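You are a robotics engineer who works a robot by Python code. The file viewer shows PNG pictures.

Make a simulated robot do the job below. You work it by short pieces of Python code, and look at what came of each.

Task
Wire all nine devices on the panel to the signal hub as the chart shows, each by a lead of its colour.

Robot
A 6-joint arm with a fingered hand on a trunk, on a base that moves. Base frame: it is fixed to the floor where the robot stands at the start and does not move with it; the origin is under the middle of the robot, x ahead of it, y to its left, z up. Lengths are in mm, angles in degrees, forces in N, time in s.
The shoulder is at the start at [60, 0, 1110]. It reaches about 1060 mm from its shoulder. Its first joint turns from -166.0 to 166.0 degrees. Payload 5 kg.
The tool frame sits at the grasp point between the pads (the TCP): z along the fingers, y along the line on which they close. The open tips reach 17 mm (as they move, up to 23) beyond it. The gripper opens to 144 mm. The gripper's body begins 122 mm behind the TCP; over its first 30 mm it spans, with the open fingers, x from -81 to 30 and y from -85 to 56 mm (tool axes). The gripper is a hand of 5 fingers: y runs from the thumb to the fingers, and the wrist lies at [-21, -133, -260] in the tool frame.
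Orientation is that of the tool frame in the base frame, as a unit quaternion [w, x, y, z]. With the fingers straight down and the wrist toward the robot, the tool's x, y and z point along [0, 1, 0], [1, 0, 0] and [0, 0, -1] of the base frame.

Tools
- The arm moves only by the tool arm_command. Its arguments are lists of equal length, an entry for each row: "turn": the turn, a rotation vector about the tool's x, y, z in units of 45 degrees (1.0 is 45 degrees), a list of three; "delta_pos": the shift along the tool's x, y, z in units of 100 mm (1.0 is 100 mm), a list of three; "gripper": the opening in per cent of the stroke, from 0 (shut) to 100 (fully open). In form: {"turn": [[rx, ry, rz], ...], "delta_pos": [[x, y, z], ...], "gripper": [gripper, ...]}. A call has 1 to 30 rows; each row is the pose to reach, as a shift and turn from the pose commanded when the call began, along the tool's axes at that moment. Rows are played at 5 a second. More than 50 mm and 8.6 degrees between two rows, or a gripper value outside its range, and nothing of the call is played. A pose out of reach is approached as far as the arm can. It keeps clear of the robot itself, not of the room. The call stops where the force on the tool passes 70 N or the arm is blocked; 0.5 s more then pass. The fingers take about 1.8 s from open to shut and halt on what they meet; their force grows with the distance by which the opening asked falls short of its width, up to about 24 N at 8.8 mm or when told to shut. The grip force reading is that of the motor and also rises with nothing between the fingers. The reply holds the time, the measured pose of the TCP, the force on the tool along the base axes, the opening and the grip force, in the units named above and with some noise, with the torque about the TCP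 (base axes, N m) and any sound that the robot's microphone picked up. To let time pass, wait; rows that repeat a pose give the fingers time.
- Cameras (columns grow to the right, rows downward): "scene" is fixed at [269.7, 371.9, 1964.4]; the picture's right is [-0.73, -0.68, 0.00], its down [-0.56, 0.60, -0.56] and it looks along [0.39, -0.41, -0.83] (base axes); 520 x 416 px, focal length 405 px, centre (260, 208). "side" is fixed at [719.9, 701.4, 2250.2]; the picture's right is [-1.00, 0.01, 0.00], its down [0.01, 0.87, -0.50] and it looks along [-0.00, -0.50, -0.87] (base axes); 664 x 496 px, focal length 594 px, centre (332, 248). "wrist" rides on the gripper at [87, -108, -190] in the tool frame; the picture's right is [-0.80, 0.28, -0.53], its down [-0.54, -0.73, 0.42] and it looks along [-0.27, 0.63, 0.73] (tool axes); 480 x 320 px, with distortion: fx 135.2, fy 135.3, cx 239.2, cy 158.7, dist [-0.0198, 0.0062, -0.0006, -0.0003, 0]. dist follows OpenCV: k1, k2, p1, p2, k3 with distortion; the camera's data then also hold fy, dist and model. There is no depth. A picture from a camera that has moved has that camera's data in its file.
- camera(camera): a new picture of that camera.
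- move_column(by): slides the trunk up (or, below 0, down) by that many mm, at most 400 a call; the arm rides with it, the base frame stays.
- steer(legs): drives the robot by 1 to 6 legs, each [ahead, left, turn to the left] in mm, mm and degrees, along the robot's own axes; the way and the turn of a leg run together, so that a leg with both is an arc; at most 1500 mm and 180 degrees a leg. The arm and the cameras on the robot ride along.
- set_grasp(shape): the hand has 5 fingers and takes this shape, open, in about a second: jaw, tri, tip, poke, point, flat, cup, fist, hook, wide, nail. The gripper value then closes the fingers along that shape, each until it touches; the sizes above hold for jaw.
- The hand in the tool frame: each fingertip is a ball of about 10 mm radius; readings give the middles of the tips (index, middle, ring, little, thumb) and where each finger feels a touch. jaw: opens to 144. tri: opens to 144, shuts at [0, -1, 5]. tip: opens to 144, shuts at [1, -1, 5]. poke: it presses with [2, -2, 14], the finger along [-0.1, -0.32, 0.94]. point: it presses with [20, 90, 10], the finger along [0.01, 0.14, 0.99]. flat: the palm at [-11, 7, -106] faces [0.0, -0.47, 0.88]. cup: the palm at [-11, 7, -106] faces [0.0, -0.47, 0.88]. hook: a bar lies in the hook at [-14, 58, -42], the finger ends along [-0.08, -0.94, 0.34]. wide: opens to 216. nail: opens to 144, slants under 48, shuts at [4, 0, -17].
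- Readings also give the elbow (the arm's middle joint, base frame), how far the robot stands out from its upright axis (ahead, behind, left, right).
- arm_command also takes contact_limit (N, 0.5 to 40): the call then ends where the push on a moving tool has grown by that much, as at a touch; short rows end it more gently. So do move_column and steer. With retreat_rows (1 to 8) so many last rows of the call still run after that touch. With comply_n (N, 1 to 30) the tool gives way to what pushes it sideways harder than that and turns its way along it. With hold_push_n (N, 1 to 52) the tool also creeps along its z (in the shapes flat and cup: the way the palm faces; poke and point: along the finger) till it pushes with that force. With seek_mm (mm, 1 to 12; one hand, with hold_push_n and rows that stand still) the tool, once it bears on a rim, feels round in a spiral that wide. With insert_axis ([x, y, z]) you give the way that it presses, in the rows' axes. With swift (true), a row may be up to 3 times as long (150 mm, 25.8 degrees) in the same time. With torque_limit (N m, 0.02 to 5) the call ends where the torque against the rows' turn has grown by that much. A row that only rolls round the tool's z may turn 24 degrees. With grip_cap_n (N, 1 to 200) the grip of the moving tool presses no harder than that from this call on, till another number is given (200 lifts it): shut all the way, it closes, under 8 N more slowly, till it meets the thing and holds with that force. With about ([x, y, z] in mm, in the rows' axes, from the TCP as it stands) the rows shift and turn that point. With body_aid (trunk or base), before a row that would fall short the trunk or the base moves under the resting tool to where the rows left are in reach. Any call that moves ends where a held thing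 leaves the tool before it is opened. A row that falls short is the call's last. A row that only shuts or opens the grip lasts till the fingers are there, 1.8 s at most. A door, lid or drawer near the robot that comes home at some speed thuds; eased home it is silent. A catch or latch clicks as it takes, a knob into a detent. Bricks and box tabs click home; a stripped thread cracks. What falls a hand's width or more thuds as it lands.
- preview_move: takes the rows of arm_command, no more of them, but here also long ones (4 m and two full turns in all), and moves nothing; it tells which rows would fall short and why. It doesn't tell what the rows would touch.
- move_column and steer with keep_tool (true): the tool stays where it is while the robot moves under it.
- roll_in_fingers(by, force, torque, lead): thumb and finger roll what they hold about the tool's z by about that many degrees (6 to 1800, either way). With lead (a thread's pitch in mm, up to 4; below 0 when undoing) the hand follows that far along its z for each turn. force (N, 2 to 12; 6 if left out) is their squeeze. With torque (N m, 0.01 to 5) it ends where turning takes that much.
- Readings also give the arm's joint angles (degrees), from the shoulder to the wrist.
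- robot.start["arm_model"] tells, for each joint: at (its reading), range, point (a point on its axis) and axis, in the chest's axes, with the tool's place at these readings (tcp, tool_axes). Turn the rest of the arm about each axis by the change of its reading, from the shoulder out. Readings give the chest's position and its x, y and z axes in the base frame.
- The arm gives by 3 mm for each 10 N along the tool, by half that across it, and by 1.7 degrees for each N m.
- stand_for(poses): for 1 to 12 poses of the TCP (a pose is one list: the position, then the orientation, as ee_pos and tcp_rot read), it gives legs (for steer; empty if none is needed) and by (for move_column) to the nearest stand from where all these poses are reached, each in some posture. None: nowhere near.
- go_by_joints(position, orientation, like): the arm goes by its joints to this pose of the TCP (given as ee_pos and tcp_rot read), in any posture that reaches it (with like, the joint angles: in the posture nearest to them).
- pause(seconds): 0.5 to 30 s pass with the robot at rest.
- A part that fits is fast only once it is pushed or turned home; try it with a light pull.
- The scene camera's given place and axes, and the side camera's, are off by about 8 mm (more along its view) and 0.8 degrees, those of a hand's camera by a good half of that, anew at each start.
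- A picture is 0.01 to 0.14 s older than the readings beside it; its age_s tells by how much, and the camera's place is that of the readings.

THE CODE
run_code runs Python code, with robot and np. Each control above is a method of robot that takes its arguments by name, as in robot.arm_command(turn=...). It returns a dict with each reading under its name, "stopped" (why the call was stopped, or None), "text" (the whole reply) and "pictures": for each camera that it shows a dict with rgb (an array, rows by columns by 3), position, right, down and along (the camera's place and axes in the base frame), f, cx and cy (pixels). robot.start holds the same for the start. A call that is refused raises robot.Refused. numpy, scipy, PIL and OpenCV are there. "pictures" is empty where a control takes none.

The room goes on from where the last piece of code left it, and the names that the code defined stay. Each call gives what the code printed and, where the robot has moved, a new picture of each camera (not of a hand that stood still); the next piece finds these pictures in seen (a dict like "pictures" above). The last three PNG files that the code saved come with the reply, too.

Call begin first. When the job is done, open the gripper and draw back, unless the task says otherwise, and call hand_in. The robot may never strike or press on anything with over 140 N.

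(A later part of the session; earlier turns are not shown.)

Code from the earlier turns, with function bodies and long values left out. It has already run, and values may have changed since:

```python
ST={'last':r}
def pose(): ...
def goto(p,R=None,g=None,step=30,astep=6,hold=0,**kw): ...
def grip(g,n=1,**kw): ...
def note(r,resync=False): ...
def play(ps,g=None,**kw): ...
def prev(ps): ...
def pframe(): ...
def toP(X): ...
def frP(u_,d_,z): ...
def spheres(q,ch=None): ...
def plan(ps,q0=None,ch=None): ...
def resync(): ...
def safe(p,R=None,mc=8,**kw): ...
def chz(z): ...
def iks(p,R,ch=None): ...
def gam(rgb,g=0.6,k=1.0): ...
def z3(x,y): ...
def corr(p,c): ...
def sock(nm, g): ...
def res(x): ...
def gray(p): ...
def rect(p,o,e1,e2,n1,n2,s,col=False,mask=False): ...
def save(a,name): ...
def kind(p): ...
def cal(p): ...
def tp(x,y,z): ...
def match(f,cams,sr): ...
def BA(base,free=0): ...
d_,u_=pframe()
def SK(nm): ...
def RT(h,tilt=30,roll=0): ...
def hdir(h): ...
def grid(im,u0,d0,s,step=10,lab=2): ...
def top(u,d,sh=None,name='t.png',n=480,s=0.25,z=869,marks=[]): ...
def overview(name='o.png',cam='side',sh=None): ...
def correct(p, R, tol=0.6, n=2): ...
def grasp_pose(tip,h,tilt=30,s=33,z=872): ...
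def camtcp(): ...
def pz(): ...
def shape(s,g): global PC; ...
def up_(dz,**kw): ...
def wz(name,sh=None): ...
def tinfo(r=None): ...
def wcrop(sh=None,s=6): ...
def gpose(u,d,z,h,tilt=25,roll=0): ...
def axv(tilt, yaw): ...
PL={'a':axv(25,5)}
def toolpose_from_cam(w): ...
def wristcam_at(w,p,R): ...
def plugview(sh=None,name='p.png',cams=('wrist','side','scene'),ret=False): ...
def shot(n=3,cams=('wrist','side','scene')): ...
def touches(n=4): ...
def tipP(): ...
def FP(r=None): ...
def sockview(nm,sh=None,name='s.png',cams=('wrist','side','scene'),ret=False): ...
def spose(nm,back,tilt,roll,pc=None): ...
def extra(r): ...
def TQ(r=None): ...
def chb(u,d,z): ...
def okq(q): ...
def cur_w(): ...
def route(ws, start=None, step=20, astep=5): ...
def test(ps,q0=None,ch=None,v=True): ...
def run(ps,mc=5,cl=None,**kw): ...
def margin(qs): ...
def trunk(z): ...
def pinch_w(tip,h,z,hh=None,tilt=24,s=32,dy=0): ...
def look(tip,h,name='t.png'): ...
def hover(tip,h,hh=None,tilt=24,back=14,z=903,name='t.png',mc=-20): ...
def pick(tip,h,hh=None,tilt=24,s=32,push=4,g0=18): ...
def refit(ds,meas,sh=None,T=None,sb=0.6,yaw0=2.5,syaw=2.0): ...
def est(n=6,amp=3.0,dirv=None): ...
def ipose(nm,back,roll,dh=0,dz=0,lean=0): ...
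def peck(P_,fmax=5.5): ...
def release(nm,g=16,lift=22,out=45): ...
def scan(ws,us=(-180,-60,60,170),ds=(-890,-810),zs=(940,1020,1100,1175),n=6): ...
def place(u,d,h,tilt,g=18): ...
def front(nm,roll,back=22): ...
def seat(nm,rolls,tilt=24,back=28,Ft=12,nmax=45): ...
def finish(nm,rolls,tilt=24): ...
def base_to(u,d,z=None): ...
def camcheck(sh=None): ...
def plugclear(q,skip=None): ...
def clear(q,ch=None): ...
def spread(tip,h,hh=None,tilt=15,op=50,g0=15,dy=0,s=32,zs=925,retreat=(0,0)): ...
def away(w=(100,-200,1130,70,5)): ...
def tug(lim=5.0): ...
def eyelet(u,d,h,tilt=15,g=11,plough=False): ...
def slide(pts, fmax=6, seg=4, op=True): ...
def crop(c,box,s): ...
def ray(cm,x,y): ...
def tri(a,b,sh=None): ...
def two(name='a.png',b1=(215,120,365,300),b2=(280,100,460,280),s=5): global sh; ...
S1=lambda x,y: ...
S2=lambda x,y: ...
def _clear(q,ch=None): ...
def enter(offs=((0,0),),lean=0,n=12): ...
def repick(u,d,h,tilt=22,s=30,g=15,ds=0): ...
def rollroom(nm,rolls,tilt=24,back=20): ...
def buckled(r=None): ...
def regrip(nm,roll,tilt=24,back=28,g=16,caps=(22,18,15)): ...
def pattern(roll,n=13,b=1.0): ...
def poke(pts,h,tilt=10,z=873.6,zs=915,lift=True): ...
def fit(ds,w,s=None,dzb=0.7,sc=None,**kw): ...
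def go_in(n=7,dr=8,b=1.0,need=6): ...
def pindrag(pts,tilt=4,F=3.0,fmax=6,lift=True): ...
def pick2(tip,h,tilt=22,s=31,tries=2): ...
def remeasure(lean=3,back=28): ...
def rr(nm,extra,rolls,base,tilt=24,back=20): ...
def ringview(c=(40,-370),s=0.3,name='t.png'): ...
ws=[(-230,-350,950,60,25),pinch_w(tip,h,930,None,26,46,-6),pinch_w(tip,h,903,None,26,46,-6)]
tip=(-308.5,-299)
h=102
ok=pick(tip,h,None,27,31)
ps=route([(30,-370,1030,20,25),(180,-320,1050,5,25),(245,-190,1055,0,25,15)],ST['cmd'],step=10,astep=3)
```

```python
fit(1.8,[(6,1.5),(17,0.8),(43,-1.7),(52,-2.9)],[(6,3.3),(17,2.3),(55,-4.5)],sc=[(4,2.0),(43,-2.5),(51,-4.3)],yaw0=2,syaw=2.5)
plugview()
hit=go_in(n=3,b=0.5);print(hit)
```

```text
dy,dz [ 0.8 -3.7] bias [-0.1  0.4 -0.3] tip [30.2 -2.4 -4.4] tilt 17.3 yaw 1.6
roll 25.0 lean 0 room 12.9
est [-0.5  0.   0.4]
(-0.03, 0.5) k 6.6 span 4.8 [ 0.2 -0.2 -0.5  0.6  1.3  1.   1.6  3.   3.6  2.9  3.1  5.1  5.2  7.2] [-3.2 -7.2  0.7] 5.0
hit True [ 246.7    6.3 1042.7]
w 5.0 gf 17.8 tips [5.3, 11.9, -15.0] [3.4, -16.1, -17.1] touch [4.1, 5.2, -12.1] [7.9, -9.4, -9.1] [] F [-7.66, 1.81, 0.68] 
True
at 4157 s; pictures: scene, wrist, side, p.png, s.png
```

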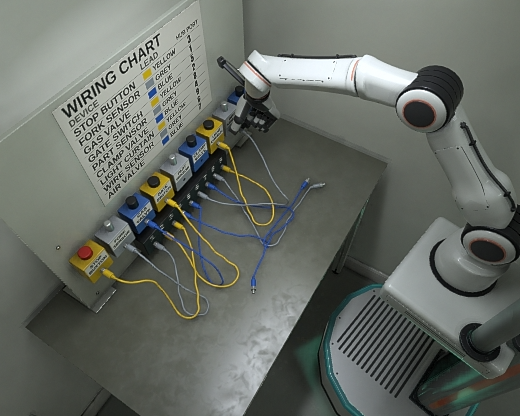

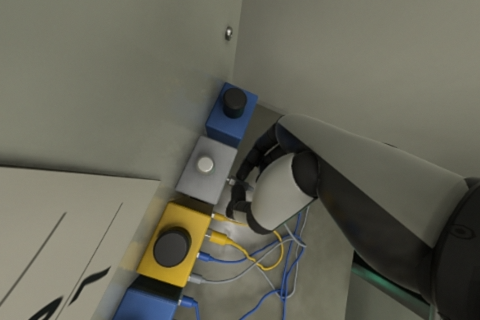

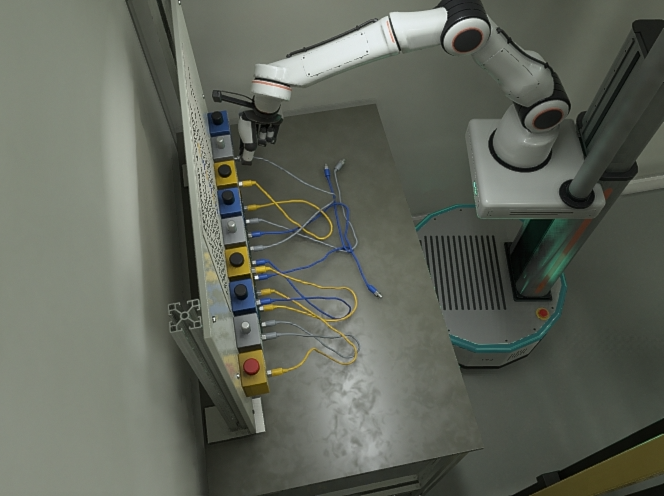

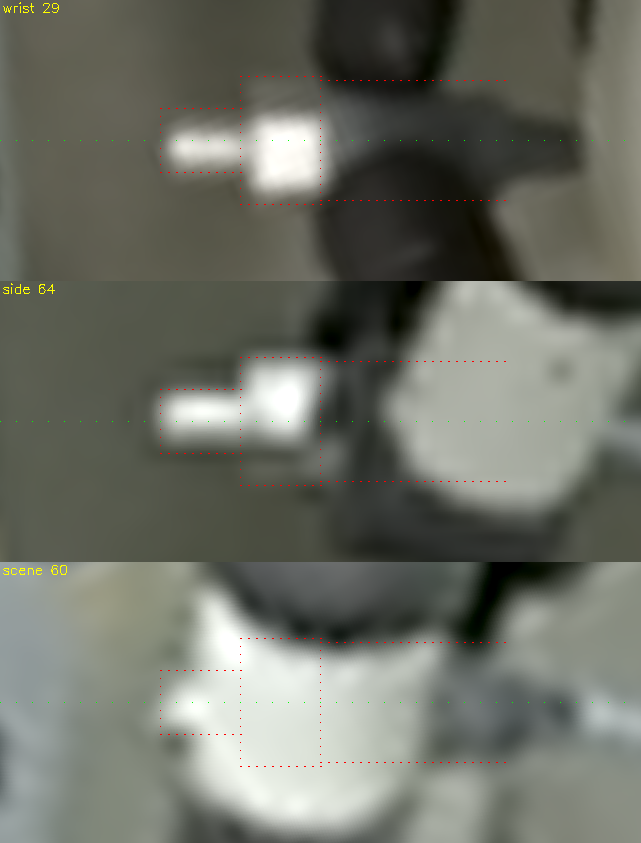

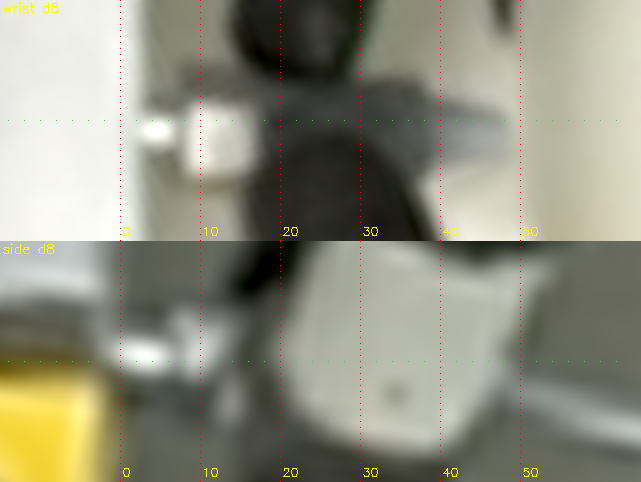

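```python
o=rollroom('d8',[22,32,42])
if min(o.values())>4: finish('d8',[22,32,42])
```

```text
d8 22 0.0 {'dev': 12, 'hub': 84, 'chart': 43, 'plugs': 35, 'table': 166}
d8 32 0.0 {'dev': 12, 'hub': 90, 'chart': 43, 'plugs': 42, 'table': 159}
d8 42 0.0 {'dev': 12, 'hub': 90, 'chart': 44, 'plugs': 49, 'table': 152}
est [ 1.1 -0.2 -0.3]
pre [ 0.4 -0.2 -0.5] None w 6.8 gf 18.1 tips [5.1, 12.9, -16.8] [2.5, -16.1, -18.2] touch [4.0, 5.7, -14.1] [2.2, -8.3, -14.8] [] F [-0.21, -0.39, 0.13] 
ABORT None [  1.4 -10.7   1.2]
22:1.3/3 22:2.6/5 22:3.9/7 32:5.0/8 42:6.0/10 32:6.7/12 22:6.5/10 32:6.9/11 42:7.3/10 32:7.7/11 22:7.9/12 32:8.1/12 42:8.2/12 32:8.3/11 22:8.6/12 32:8.6/11 42:8.8/12 32:8.8/12 22:8.8/11 32:8.9/11 42:9.1/11 32:9.4/10 22:9.9/9 32:10.7/11 42:11.0/11 32:11.4/13 22:11.1/10 SNAP 32:11.5/11
o [ 0.6 11.5  4.5] F [  1.4 -10.7   1.2] w 6.4
tug held 5.0 N at 8.3 mm, push again -12.1 {}
DONE ['d1', 'h1', 'd2', 'h2', 'h3', 'd3', 'h4', 'h5', 'd4', 'h6', 'h7', 'h8', 'h9', 'd7', 'd8']
at 4218 s; pictures: scene, wrist, side, s.png
```

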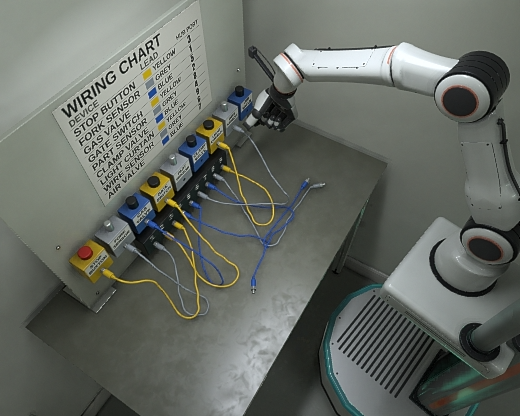

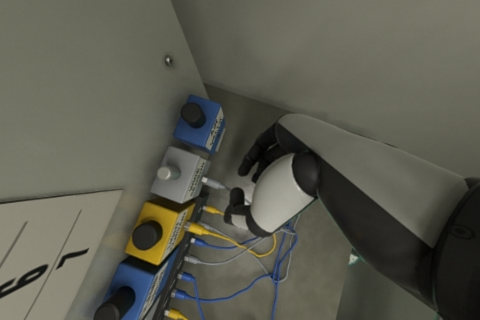

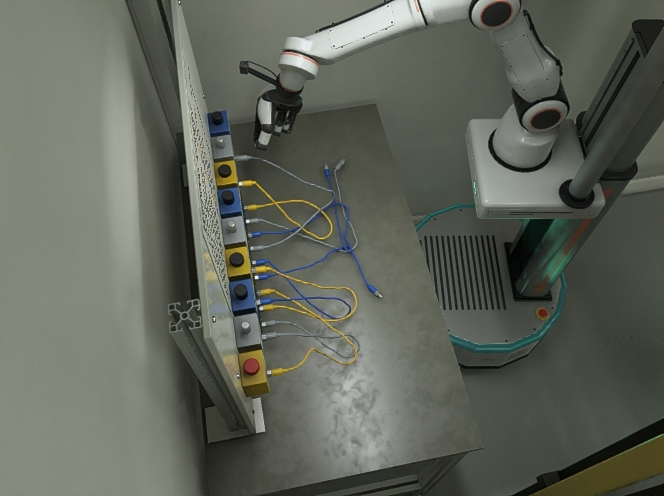

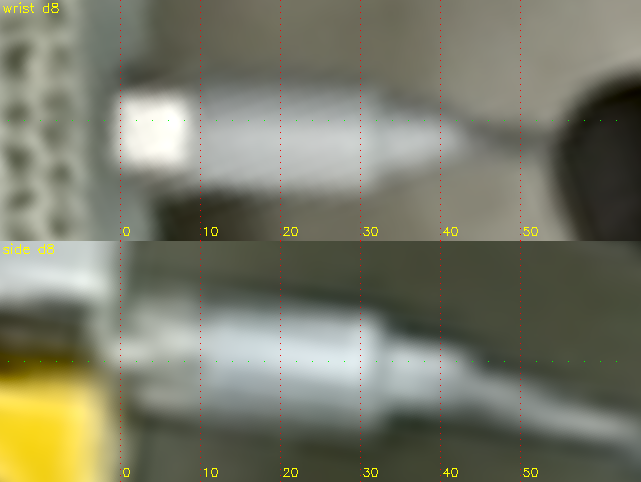

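```python
c=pz();run(route([(c[0]+15,-150,1120,5,22,20),(160,-300,1120,10,22,0)],ST['cmd'],step=25,astep=6),mc=0)
base_to(80,-975,1080)
run(route([(160,-300,1120,10,22,0),(-100,-410,1030,30,22,0)],ST['cmd'],step=25,astep=6),mc=0);est(2)
sh=shot();overview();sh['wrist']=wristcam_at(sh['wrist'],*sh['cmd']);top(-60,-290,sh,n=600,s=0.35)
```

```text
base [  79.8 -971.7    0. ] 0.1  {}
at 4233 s; pictures: scene, wrist, side, o.png, t.png
```

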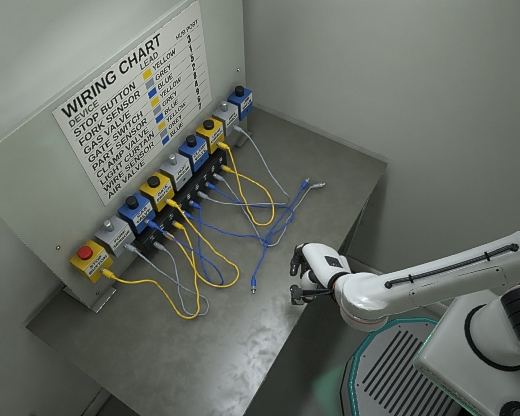

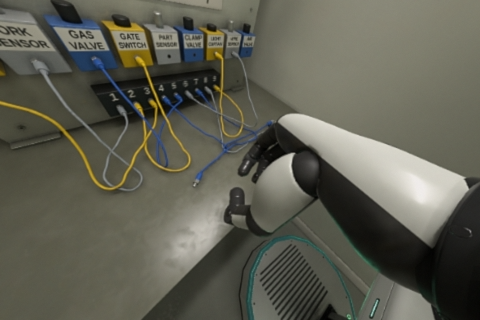

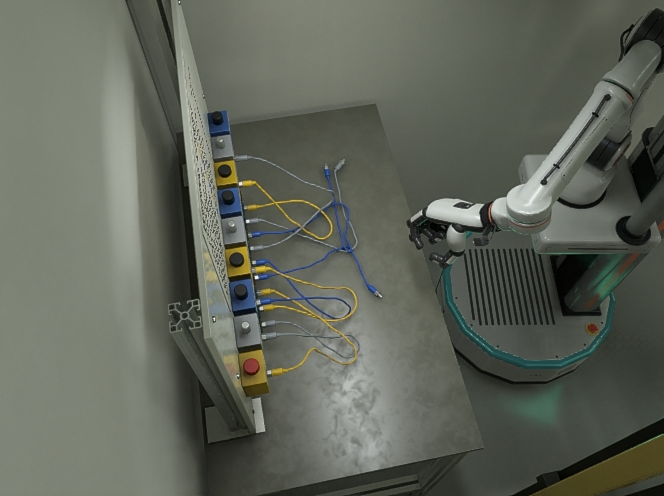

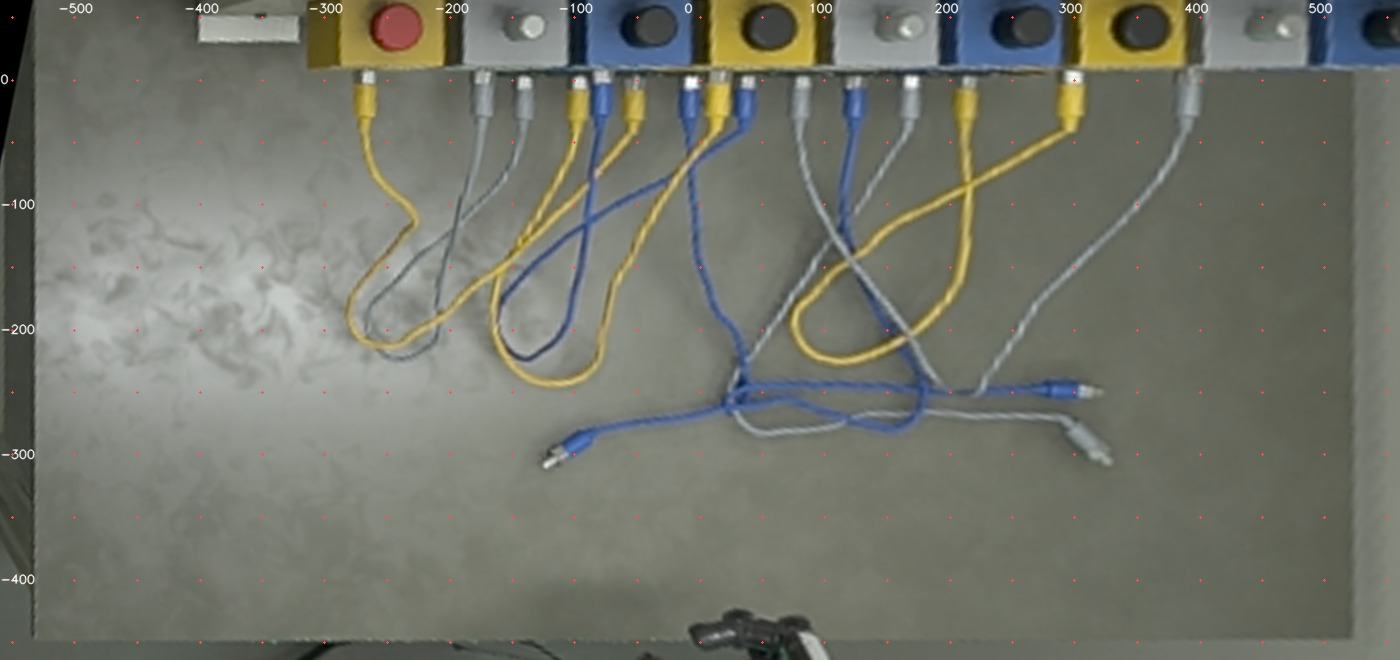

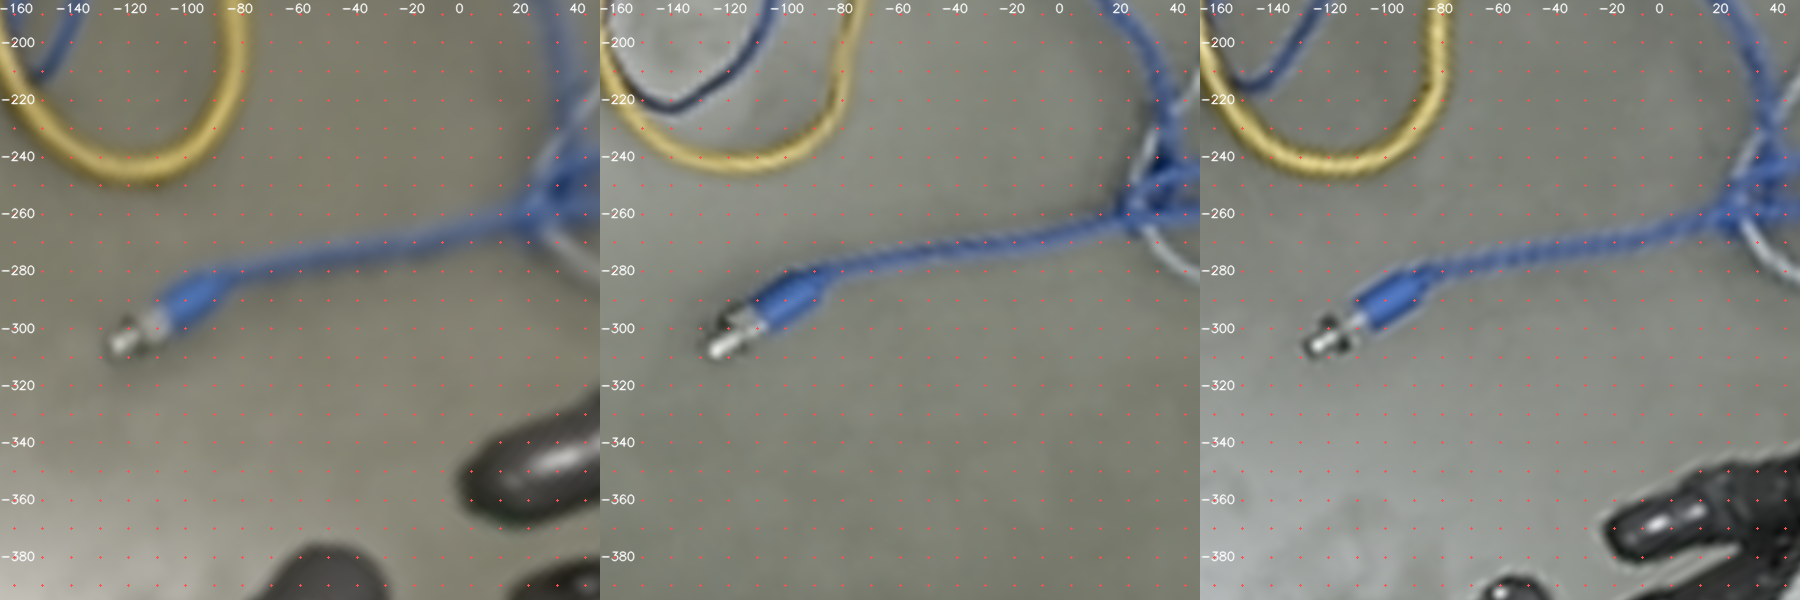

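```python
poke([(-92,-262),(-86,-285),(-82,-305),(-78,-325)],10)
up_(20);shape('nail',18)
run(route([(-60,-400,960,30,22)],ST['cmd'],step=15),mc=0);est(3)
sh=shot();sh['wrist']=wristcam_at(sh['wrist'],*sh['cmd']);top(-70,-310,sh,n=600,s=0.3)
```

```text
poke down [ -91.6 -260.4  870.4] [[-3.7, 2.6, 14.6], None, None, None, None]
(-86, -285) [-0.5  0.3  0.9] 
(-82, -305) [ 0.5 -0.1 -0.3] 
(-78, -325) [-0.4 -0.   0.1]
at 4261 s; pictures: scene, wrist, side, t.png
```

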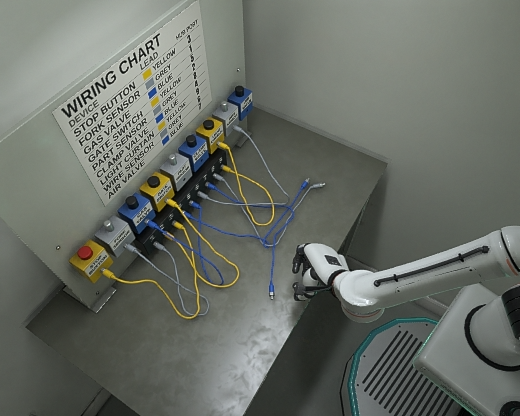

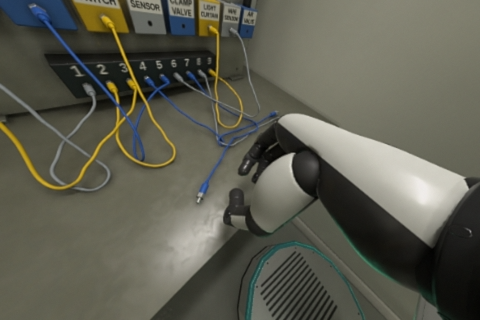

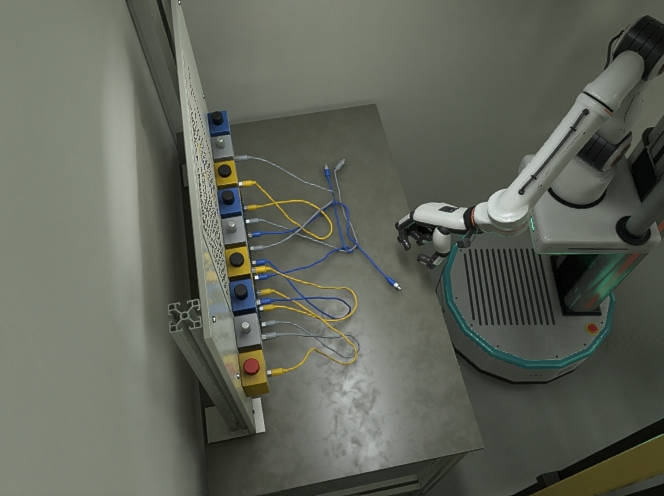

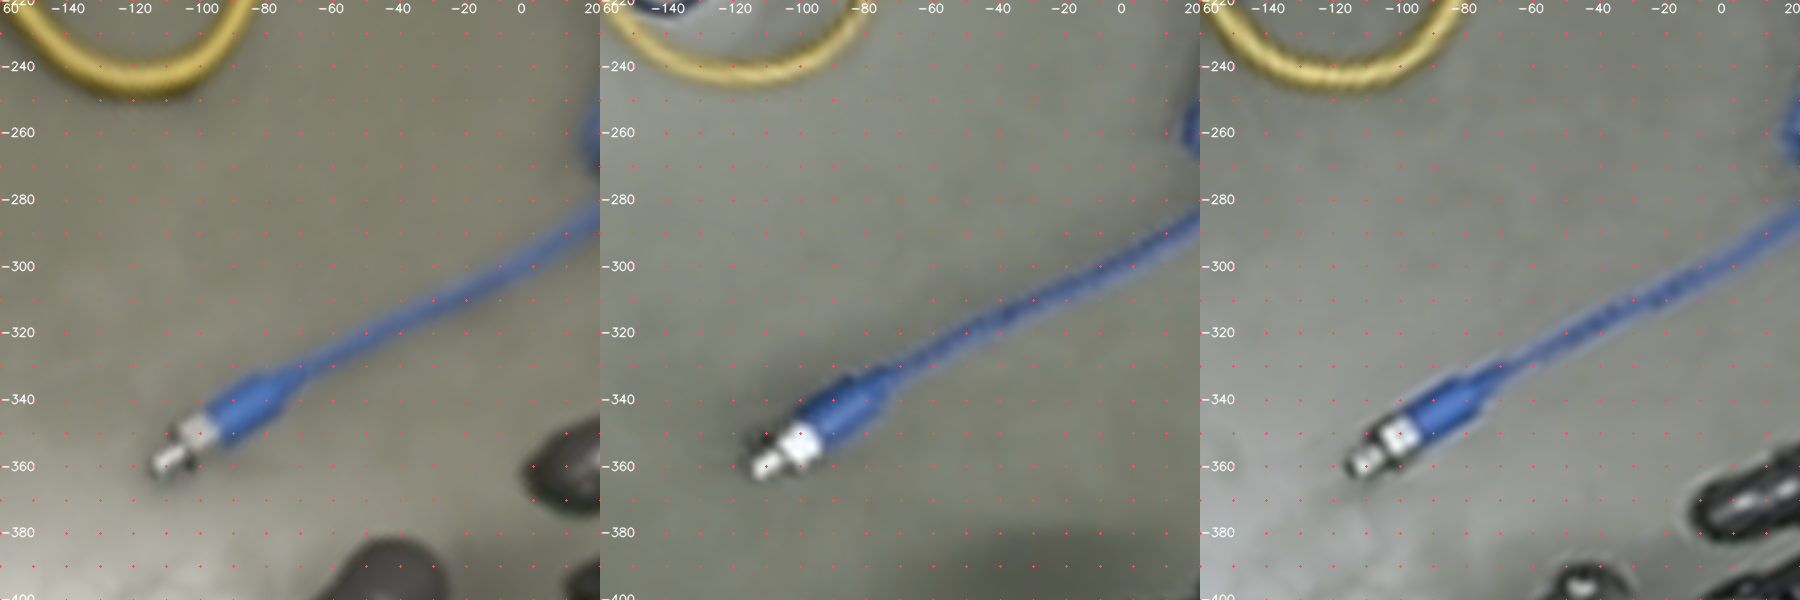

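```python
tip=(-114,-361);h=123
trunk(970)
for hh in (123,116):
    ws=[(-60,-380,950,60,25),pinch_w(tip,h,930,hh,27,46,-6),pinch_w(tip,h,903,hh,27,46,-6)]
    ps=route(ws,ST['cmd'],step=15,astep=2);qs,ok,c=test(ps+route([ws[-1],pinch_w(tip,h,872,hh,27,31)]));print(hh,ok)
    if ok: break
if ok: run(ps);est(3);look(tip,h)
else: scan([pinch_w(tip,h,930,None,27,31),pinch_w(tip,h,872,None,27,31)],ds=(-985,-940))
```

```text
err 0.0 step 9 {'table': 8, 'dev': 241, 'hub': 240, 'chart': 287, 'wall': 377, 'back': 390, 'plugs': 190, 'fence': 437} 
   min [-42.  -7.  99. -66.  18. -77.] max [ -9.  23. 127.  43.  63. 108.] end [-10.  23. 103.  43.  57. -77.]
123 True
at 4277 s; pictures: scene, wrist, side, t.png
```

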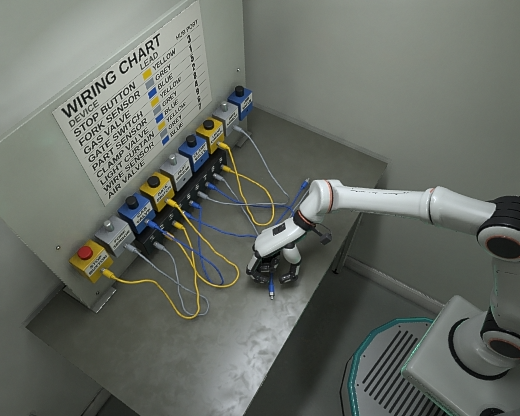

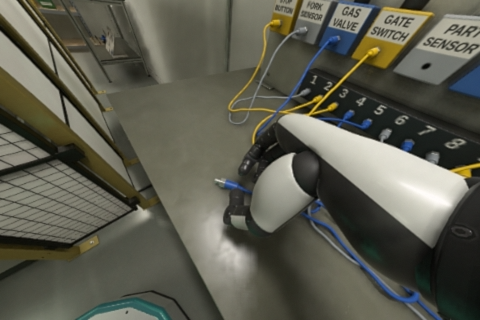

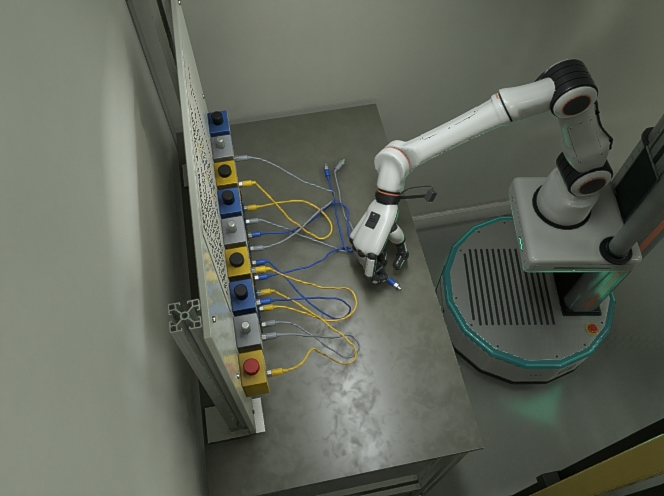

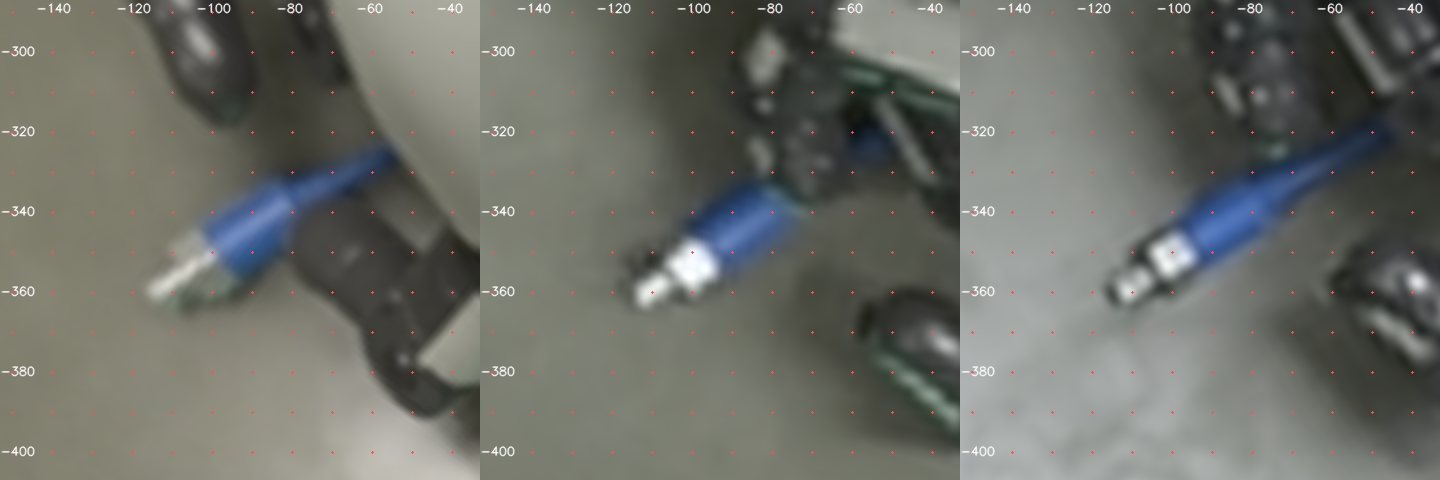

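```python
tip=(-115,-362);h=123
ok=pick(tip,h,None,27,31);print(ok)
if ok:
    grip(0,3,grip_cap_n=18);tinfo()
    ps=route([(-88,-346,895,123,27),(-10,-395,925,95,27),(120,-400,965,50,24),(240,-360,1000,12,24)],ST['cmd'],step=10,astep=2.5);test(ps);run(ps,mc=5);tinfo()
    sh=shot();overview()
```

```text
down [[-3.0, 16.6, -7.6], None, None, None, None] [ -89.9 -345.7  872.6]
w 9.4 gf 5.7 tips [5.4, 12.7, -15.4] [3.7, -19.0, -19.5] touch [3.6, 5.1, -16.6] [2.1, -11.2, -13.4] [] F [-0.21, -0.27, 3.81] 
w 7.2 gf 10.8 tips [5.4, 12.1, -15.2] [3.8, -17.6, -18.7] touch [5.5, 4.5, -15.2] [5.4, -9.0, -13.7] [] F [-0.23, 0.18, 0.02] 
True
w 6.3 gf 8.2 tips [5.0, 13.2, -15.1] [3.8, -17.6, -18.7] touch [3.9, 5.9, -13.7] [4.9, -8.6, -14.6] [] F [-0.09, -0.06, -0.22] 
err 0.0 step 7 {'table': 31, 'dev': 252, 'hub': 245, 'chart': 292, 'wall': 232, 'back': 395, 'plugs': 195, 'fence': 543} 
   min [-10. -15. 103. -57.  22. -75.] max [ -4.  20. 131.  48.  59.  93.] end [ -5.  -4. 116. -57.  50.  93.]
err 0.0 step 7 {'table': 31, 'dev': 252, 'hub': 245, 'chart': 292, 'wall': 232, 'back': 395, 'plugs': 195, 'fence': 543} 
   min [-10. -15. 103. -57.  22. -75.] max [ -4.  20. 131.  48.  59.  93.] end [ -5.  -4. 116. -57.  50.  93.]
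Traceback (most recent call last):
  File "code278", line 5, in <module>
    ps=route([(-88,-346,895,123,27),(-10,-395,925,95,27),(120,-400,965,50,24),(240,-360,1000,12,24)],ST['cmd'],step=10,astep=2.5);test(ps);run(ps,mc=5);tinfo()
                                                                                                                                           ~~~^^^^^^^^^
  File "code48", line 19, in run
    if not ok or min(c.values())<mc: test(ps);raise RuntimeError('plan fails')
                                              ^^^^^^^^^^^^^^^^^^^^^^^^^^^^^^^^
RuntimeError: plan fails
at 4291 s; pictures: scene, wrist, side
```

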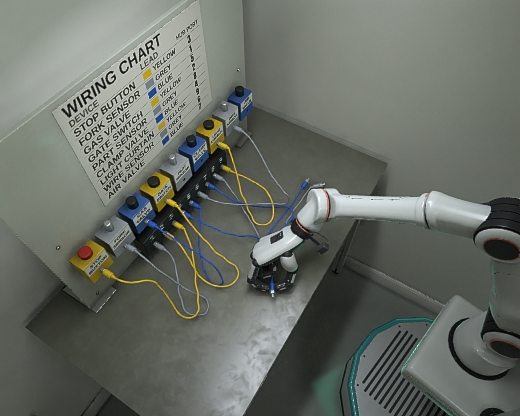

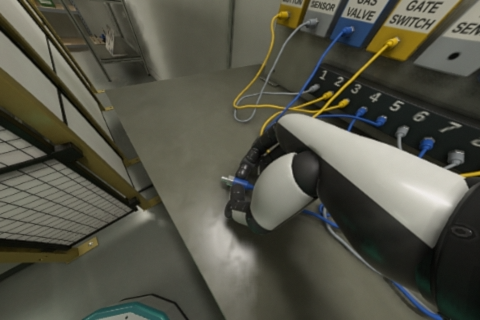

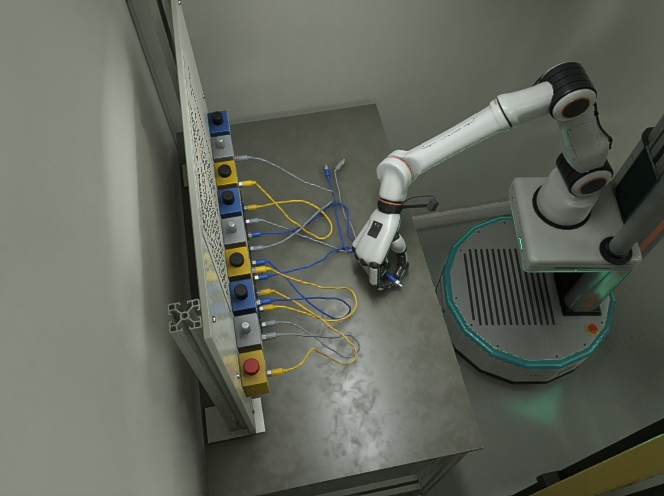

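```python
ps=route([(-88,-346,895,123,27),(-10,-380,920,95,27),(120,-375,945,50,24),(240,-350,985,12,24)],ST['cmd'],step=10,astep=2.5);test(ps);run(ps,mc=5);tinfo()
sh=shot();overview()
```

```text
err 0.0 step 8 {'table': 31, 'dev': 252, 'hub': 245, 'chart': 292, 'wall': 232, 'back': 395, 'plugs': 195, 'fence': 543} 
   min [-10.  -9. 103. -58.  18. -75.] max [ -4.  20. 129.  48.  59.  96.] end [ -5.  -2. 116. -58.  48.  96.]
w 6.4 gf 8.2 tips [5.1, 12.1, -14.4] [3.8, -17.6, -18.7] touch [4.3, 4.5, -14.1] [3.8, -8.1, -14.1] [] F [-0.1, -0.5, 0.0]
at 4302 s; pictures: scene, wrist, side, o.png
```

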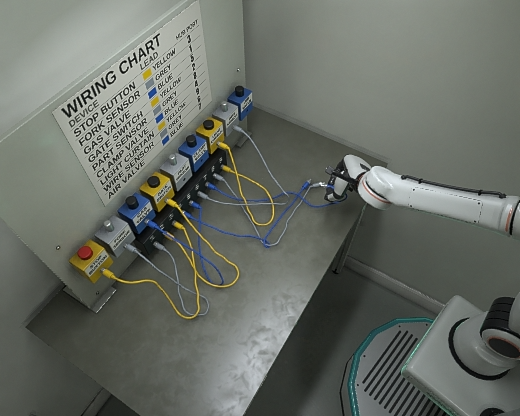

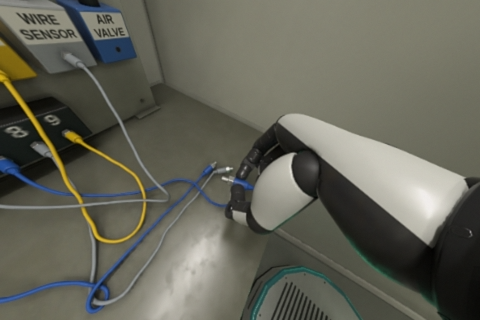

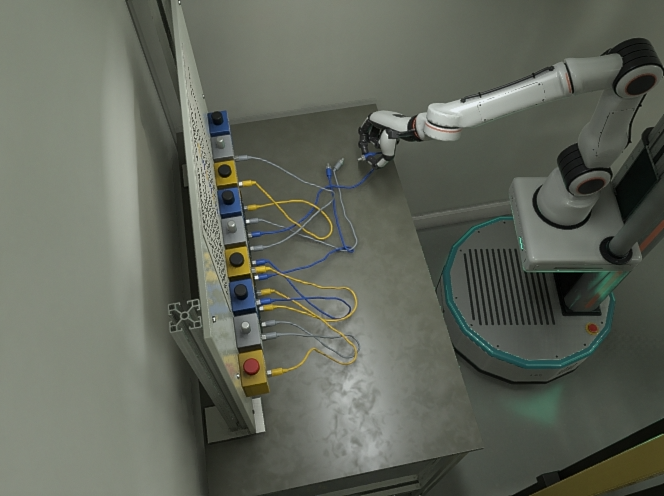

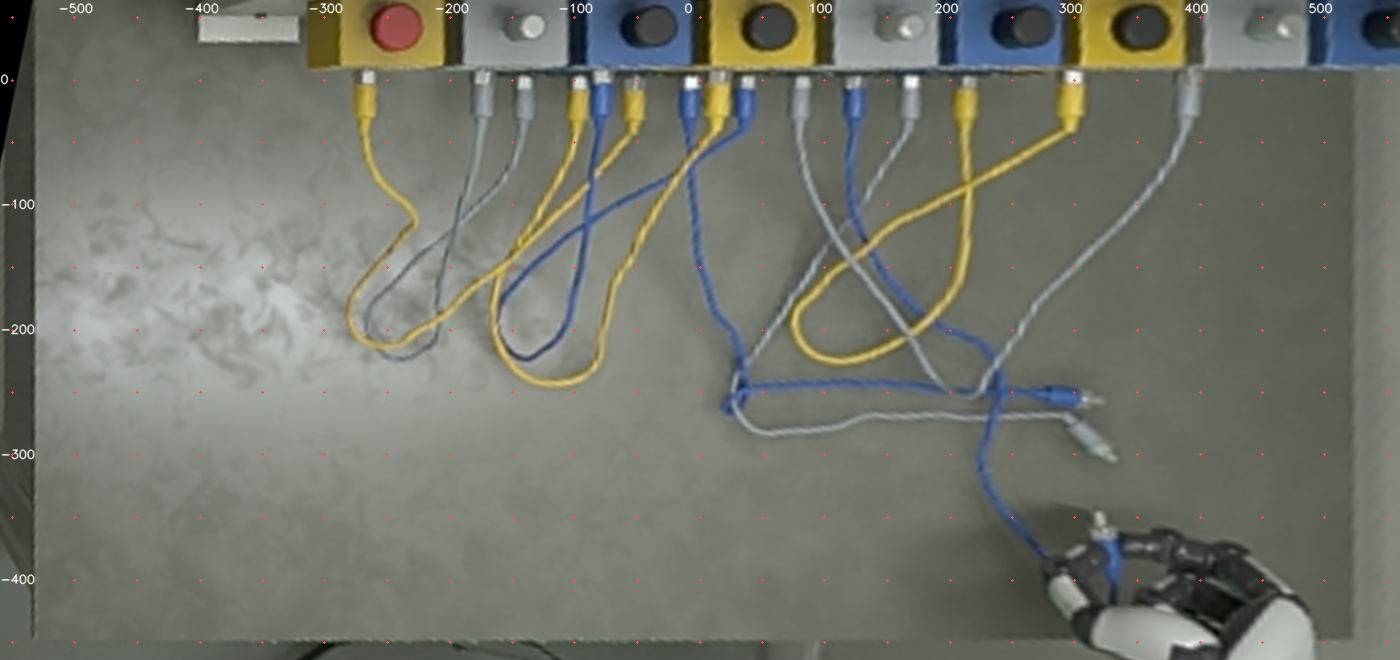

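```python
trunk(1165)
ps=route([(240,-350,985,12,24),(350,-290,1020,0,25),(350,-190,1055,0,25,10)],ST['cmd'],step=10,astep=3);run(ps,mc=5)
base_to(170,-825,1165)
ps=route([(350,-190,1055,0,25,10),(330,-90,1050,0,25,22)],ST['cmd'],step=10,astep=3);test(ps);run(ps,mc=5)
rollroom('d9',[12,22,32,42])
front('d9',22)
```

```text
base [ 169.6 -823.7    0. ] 0.1  {}
err 0.0 step 2 {'table': 172, 'dev': 82, 'hub': 155, 'chart': 117, 'wall': 120, 'back': 220, 'plugs': 56, 'fence': 740} 
   min [ -2.  11.  95. -56.  40.  94.] max [ -0.  25. 116. -32.  44. 115.] end [ -0.  25.  95. -32.  44.  94.]
d9 12 0.0 {'dev': 12, 'hub': 117, 'chart': 44, 'plugs': 29, 'table': 174}
d9 22 0.0 {'dev': 12, 'hub': 123, 'chart': 43, 'plugs': 35, 'table': 166}
d9 32 0.0 {'dev': 12, 'hub': 131, 'chart': 44, 'plugs': 42, 'table': 159}
d9 42 0.0 {'dev': 12, 'hub': 138, 'chart': 44, 'plugs': 49, 'table': 152}
touch [[3.6, 4.8, -12.9], [4.0, -9.3, -14.0]] w 6.2
t 4325.9 p [917.7, -336.7, 1030.0] F [-0.1, 0.7, -0.2] w 6.2 gf 8.4 q [-1.7, 30.7, 0.0, 87.2, -35.2, 49.0, 97.7]  {'mean force': [0.25, 0.07, 0.01], 'touch': [[3.8, 4.0, -13.3], None, None, None, [4.1, -8.7, -13.9]]}
at 4326 s; pictures: scene, wrist, side, p.png
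```

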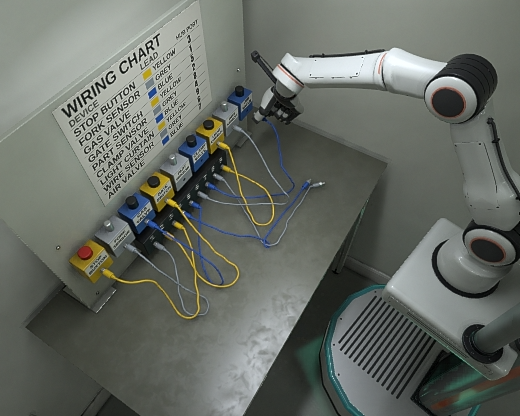

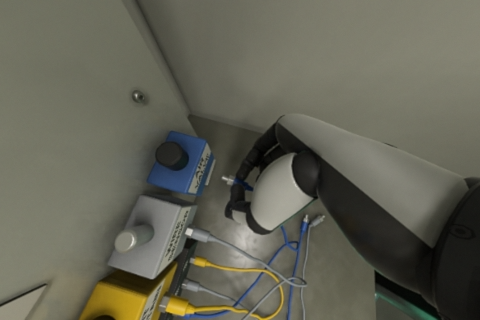

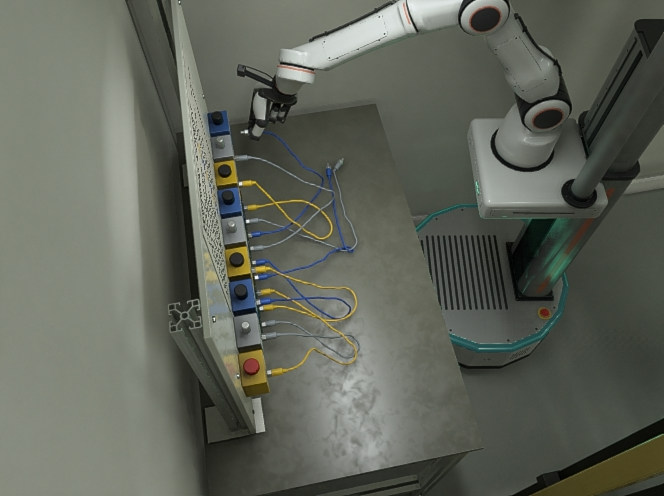

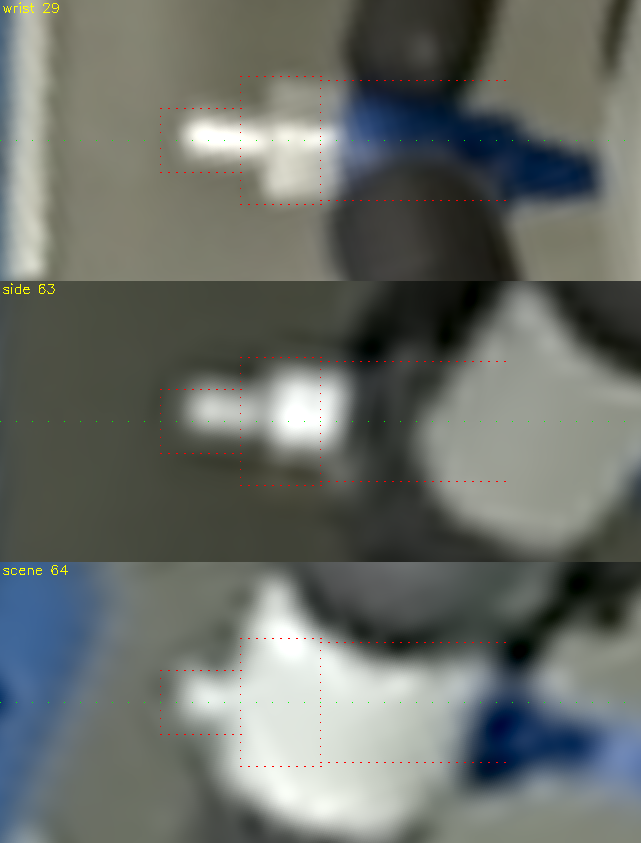

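```python
fit(2.5,[(6,0.8),(17.6,0.1),(43,-2.9),(53,-4.3)],[(6,1.3),(18,0.3)],sc=[(4,0.7),(43,-4.0),(52,-5.3)],yaw0=2,syaw=2.5)
plugview()
hit=go_in(n=3,b=0.5);print(hit)
```

```text
dy,dz [ 1.  -1.6] bias [-0.   0.3 -0.4] tip [30.4 -2.2 -3. ] tilt 19.4 yaw -0.3
roll 22.0 lean 0 room 15.4
est [-0.5 -0.4 -0.3]
(-0.06, 0.5) k 4.2 span 2.4 [-0.   0.   0.1  0.5  0.6  1.1  3.   3.9  4.6  5.8] [-2.7 -5.8  1. ] 3.9
hit True [ 327.3    3.7 1045. ]
w 3.9 gf 18.1 tips [4.8, 11.3, -16.0] [3.1, -15.5, -18.0] touch [0.8, 3.7, -9.7] [5.4, -9.1, -9.1] [] F [-6.25, 1.56, 1.0] 
True
at 4344 s; pictures: scene, wrist, side, p.png, s.png
```

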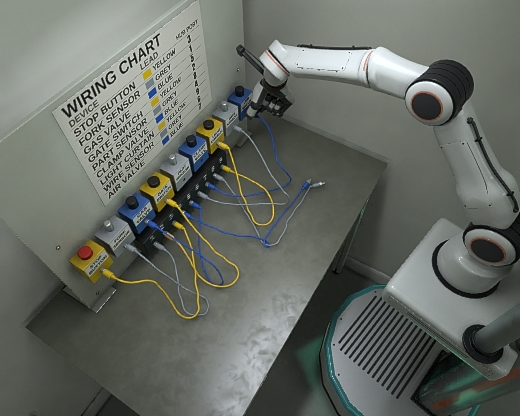

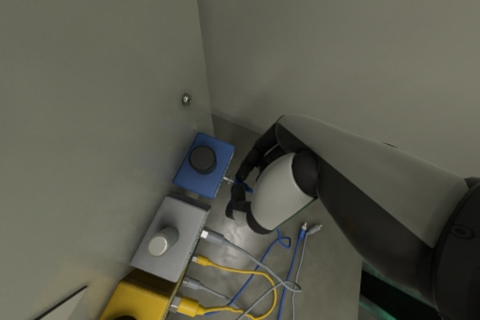

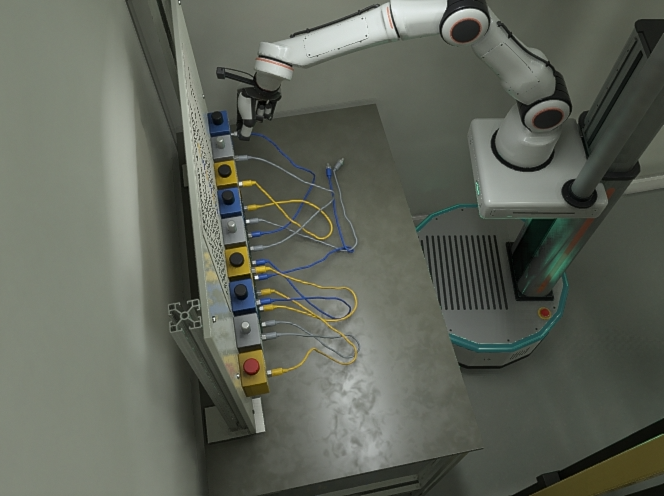

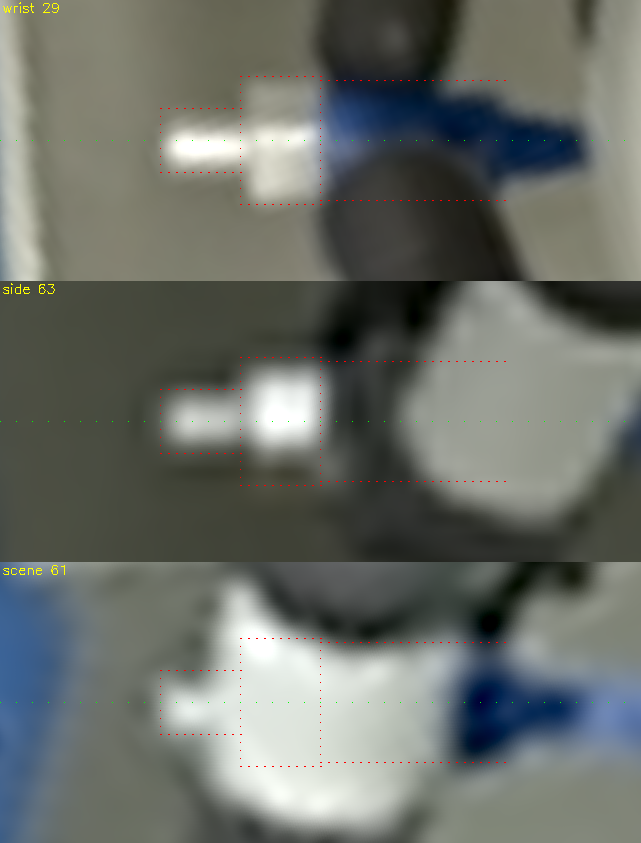

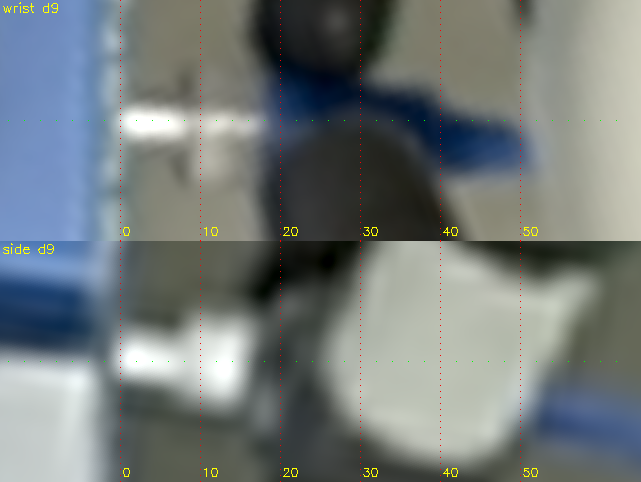

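```python
pc_,Rc_=ST['cmd'];goto(pc_-d_*4,step=1,hold=1);grip(0,2,grip_cap_n=9);tinfo();goto(pc_-d_*25,step=3,hold=1);tinfo()
ps=route([(335,-90,1040,0,22,18),(375,-110,960,0,26,5),(385,-105,900,0,28,0),(385,-105,888,0,28,0)],ST['cmd'],step=8,astep=2.5);qs,ok,c=test(ps)
run(ps,mc=5);tinfo();est(3)
r=goto(*gpose(385,-105,865,0,28),step=1.5,contact_limit=3);print('down',pz(),FP());tinfo()
ax=(ST['cmd'][1].T@[0,0,-1]).tolist()
r=grip(0,6,grip_cap_n=4,hold_push_n=5,insert_axis=ax);ST['cmd']=pose();tinfo();print(pz())
ST['T']=touches(2);sh=shot();PL['a']=axv(27,3);PL['tip']=ST['T'].mean(0)+PL['a']*30;plugview(cams=('wrist','side'))
```

```text
w 4.0 gf 5.0 tips [4.8, 11.3, -16.0] [3.6, -16.4, -17.3] touch [2.6, 3.8, -10.9] [5.3, -9.7, -8.6] [] F [-0.51, 1.56, 0.22] 
w 4.8 gf 3.4 tips [5.2, 12.0, -14.6] [4.4, -16.9, -18.0] touch [3.4, 5.1, -12.1] [1.7, -8.9, -10.4] [] F [-0.7, 0.3, -0.3] 
err 0.0 step 4 {'table': 24, 'dev': 50, 'hub': 138, 'chart': 69, 'wall': 90, 'back': 172, 'plugs': 41, 'fence': 748} 
   min [ -3.  27.  83. -96.  37.  86.] max [ -1.  41. 105. -33.  54. 158.] end [ -3.  41. 104. -96.  39. 158.]
w 5.1 gf 4.2 tips [5.2, 12.0, -14.6] [4.5, -15.5, -18.4] touch [2.4, 4.8, -11.8] [2.0, -7.8, -9.9] [] F [0.2, -0.1, -0.5] 
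down [ 385.7 -104.1  874.6] [-0.1 -0.3  1.2]
w 5.1 gf 6.2 tips [5.2, 12.0, -14.6] [4.5, -15.5, -18.4] touch [4.1, 5.5, -10.0] [2.6, -8.4, -9.9] [] F [-0.3, 0.0, 1.2] stopped in row 11: the force on the tool changed by as much as was asked; the commanded pose now lies on the row's line, as far along as the tool got
w 5.7 gf 3.9 tips [4.8, 12.2, -16.2] [4.5, -15.5, -18.4] touch [4.1, 5.6, -10.3] [3.2, -8.5, -11.9] [] F [0.71, -0.32, 3.84] 
[ 386.3 -105.7  874.1]
at 4362 s; pictures: scene, wrist, side, p.png
```

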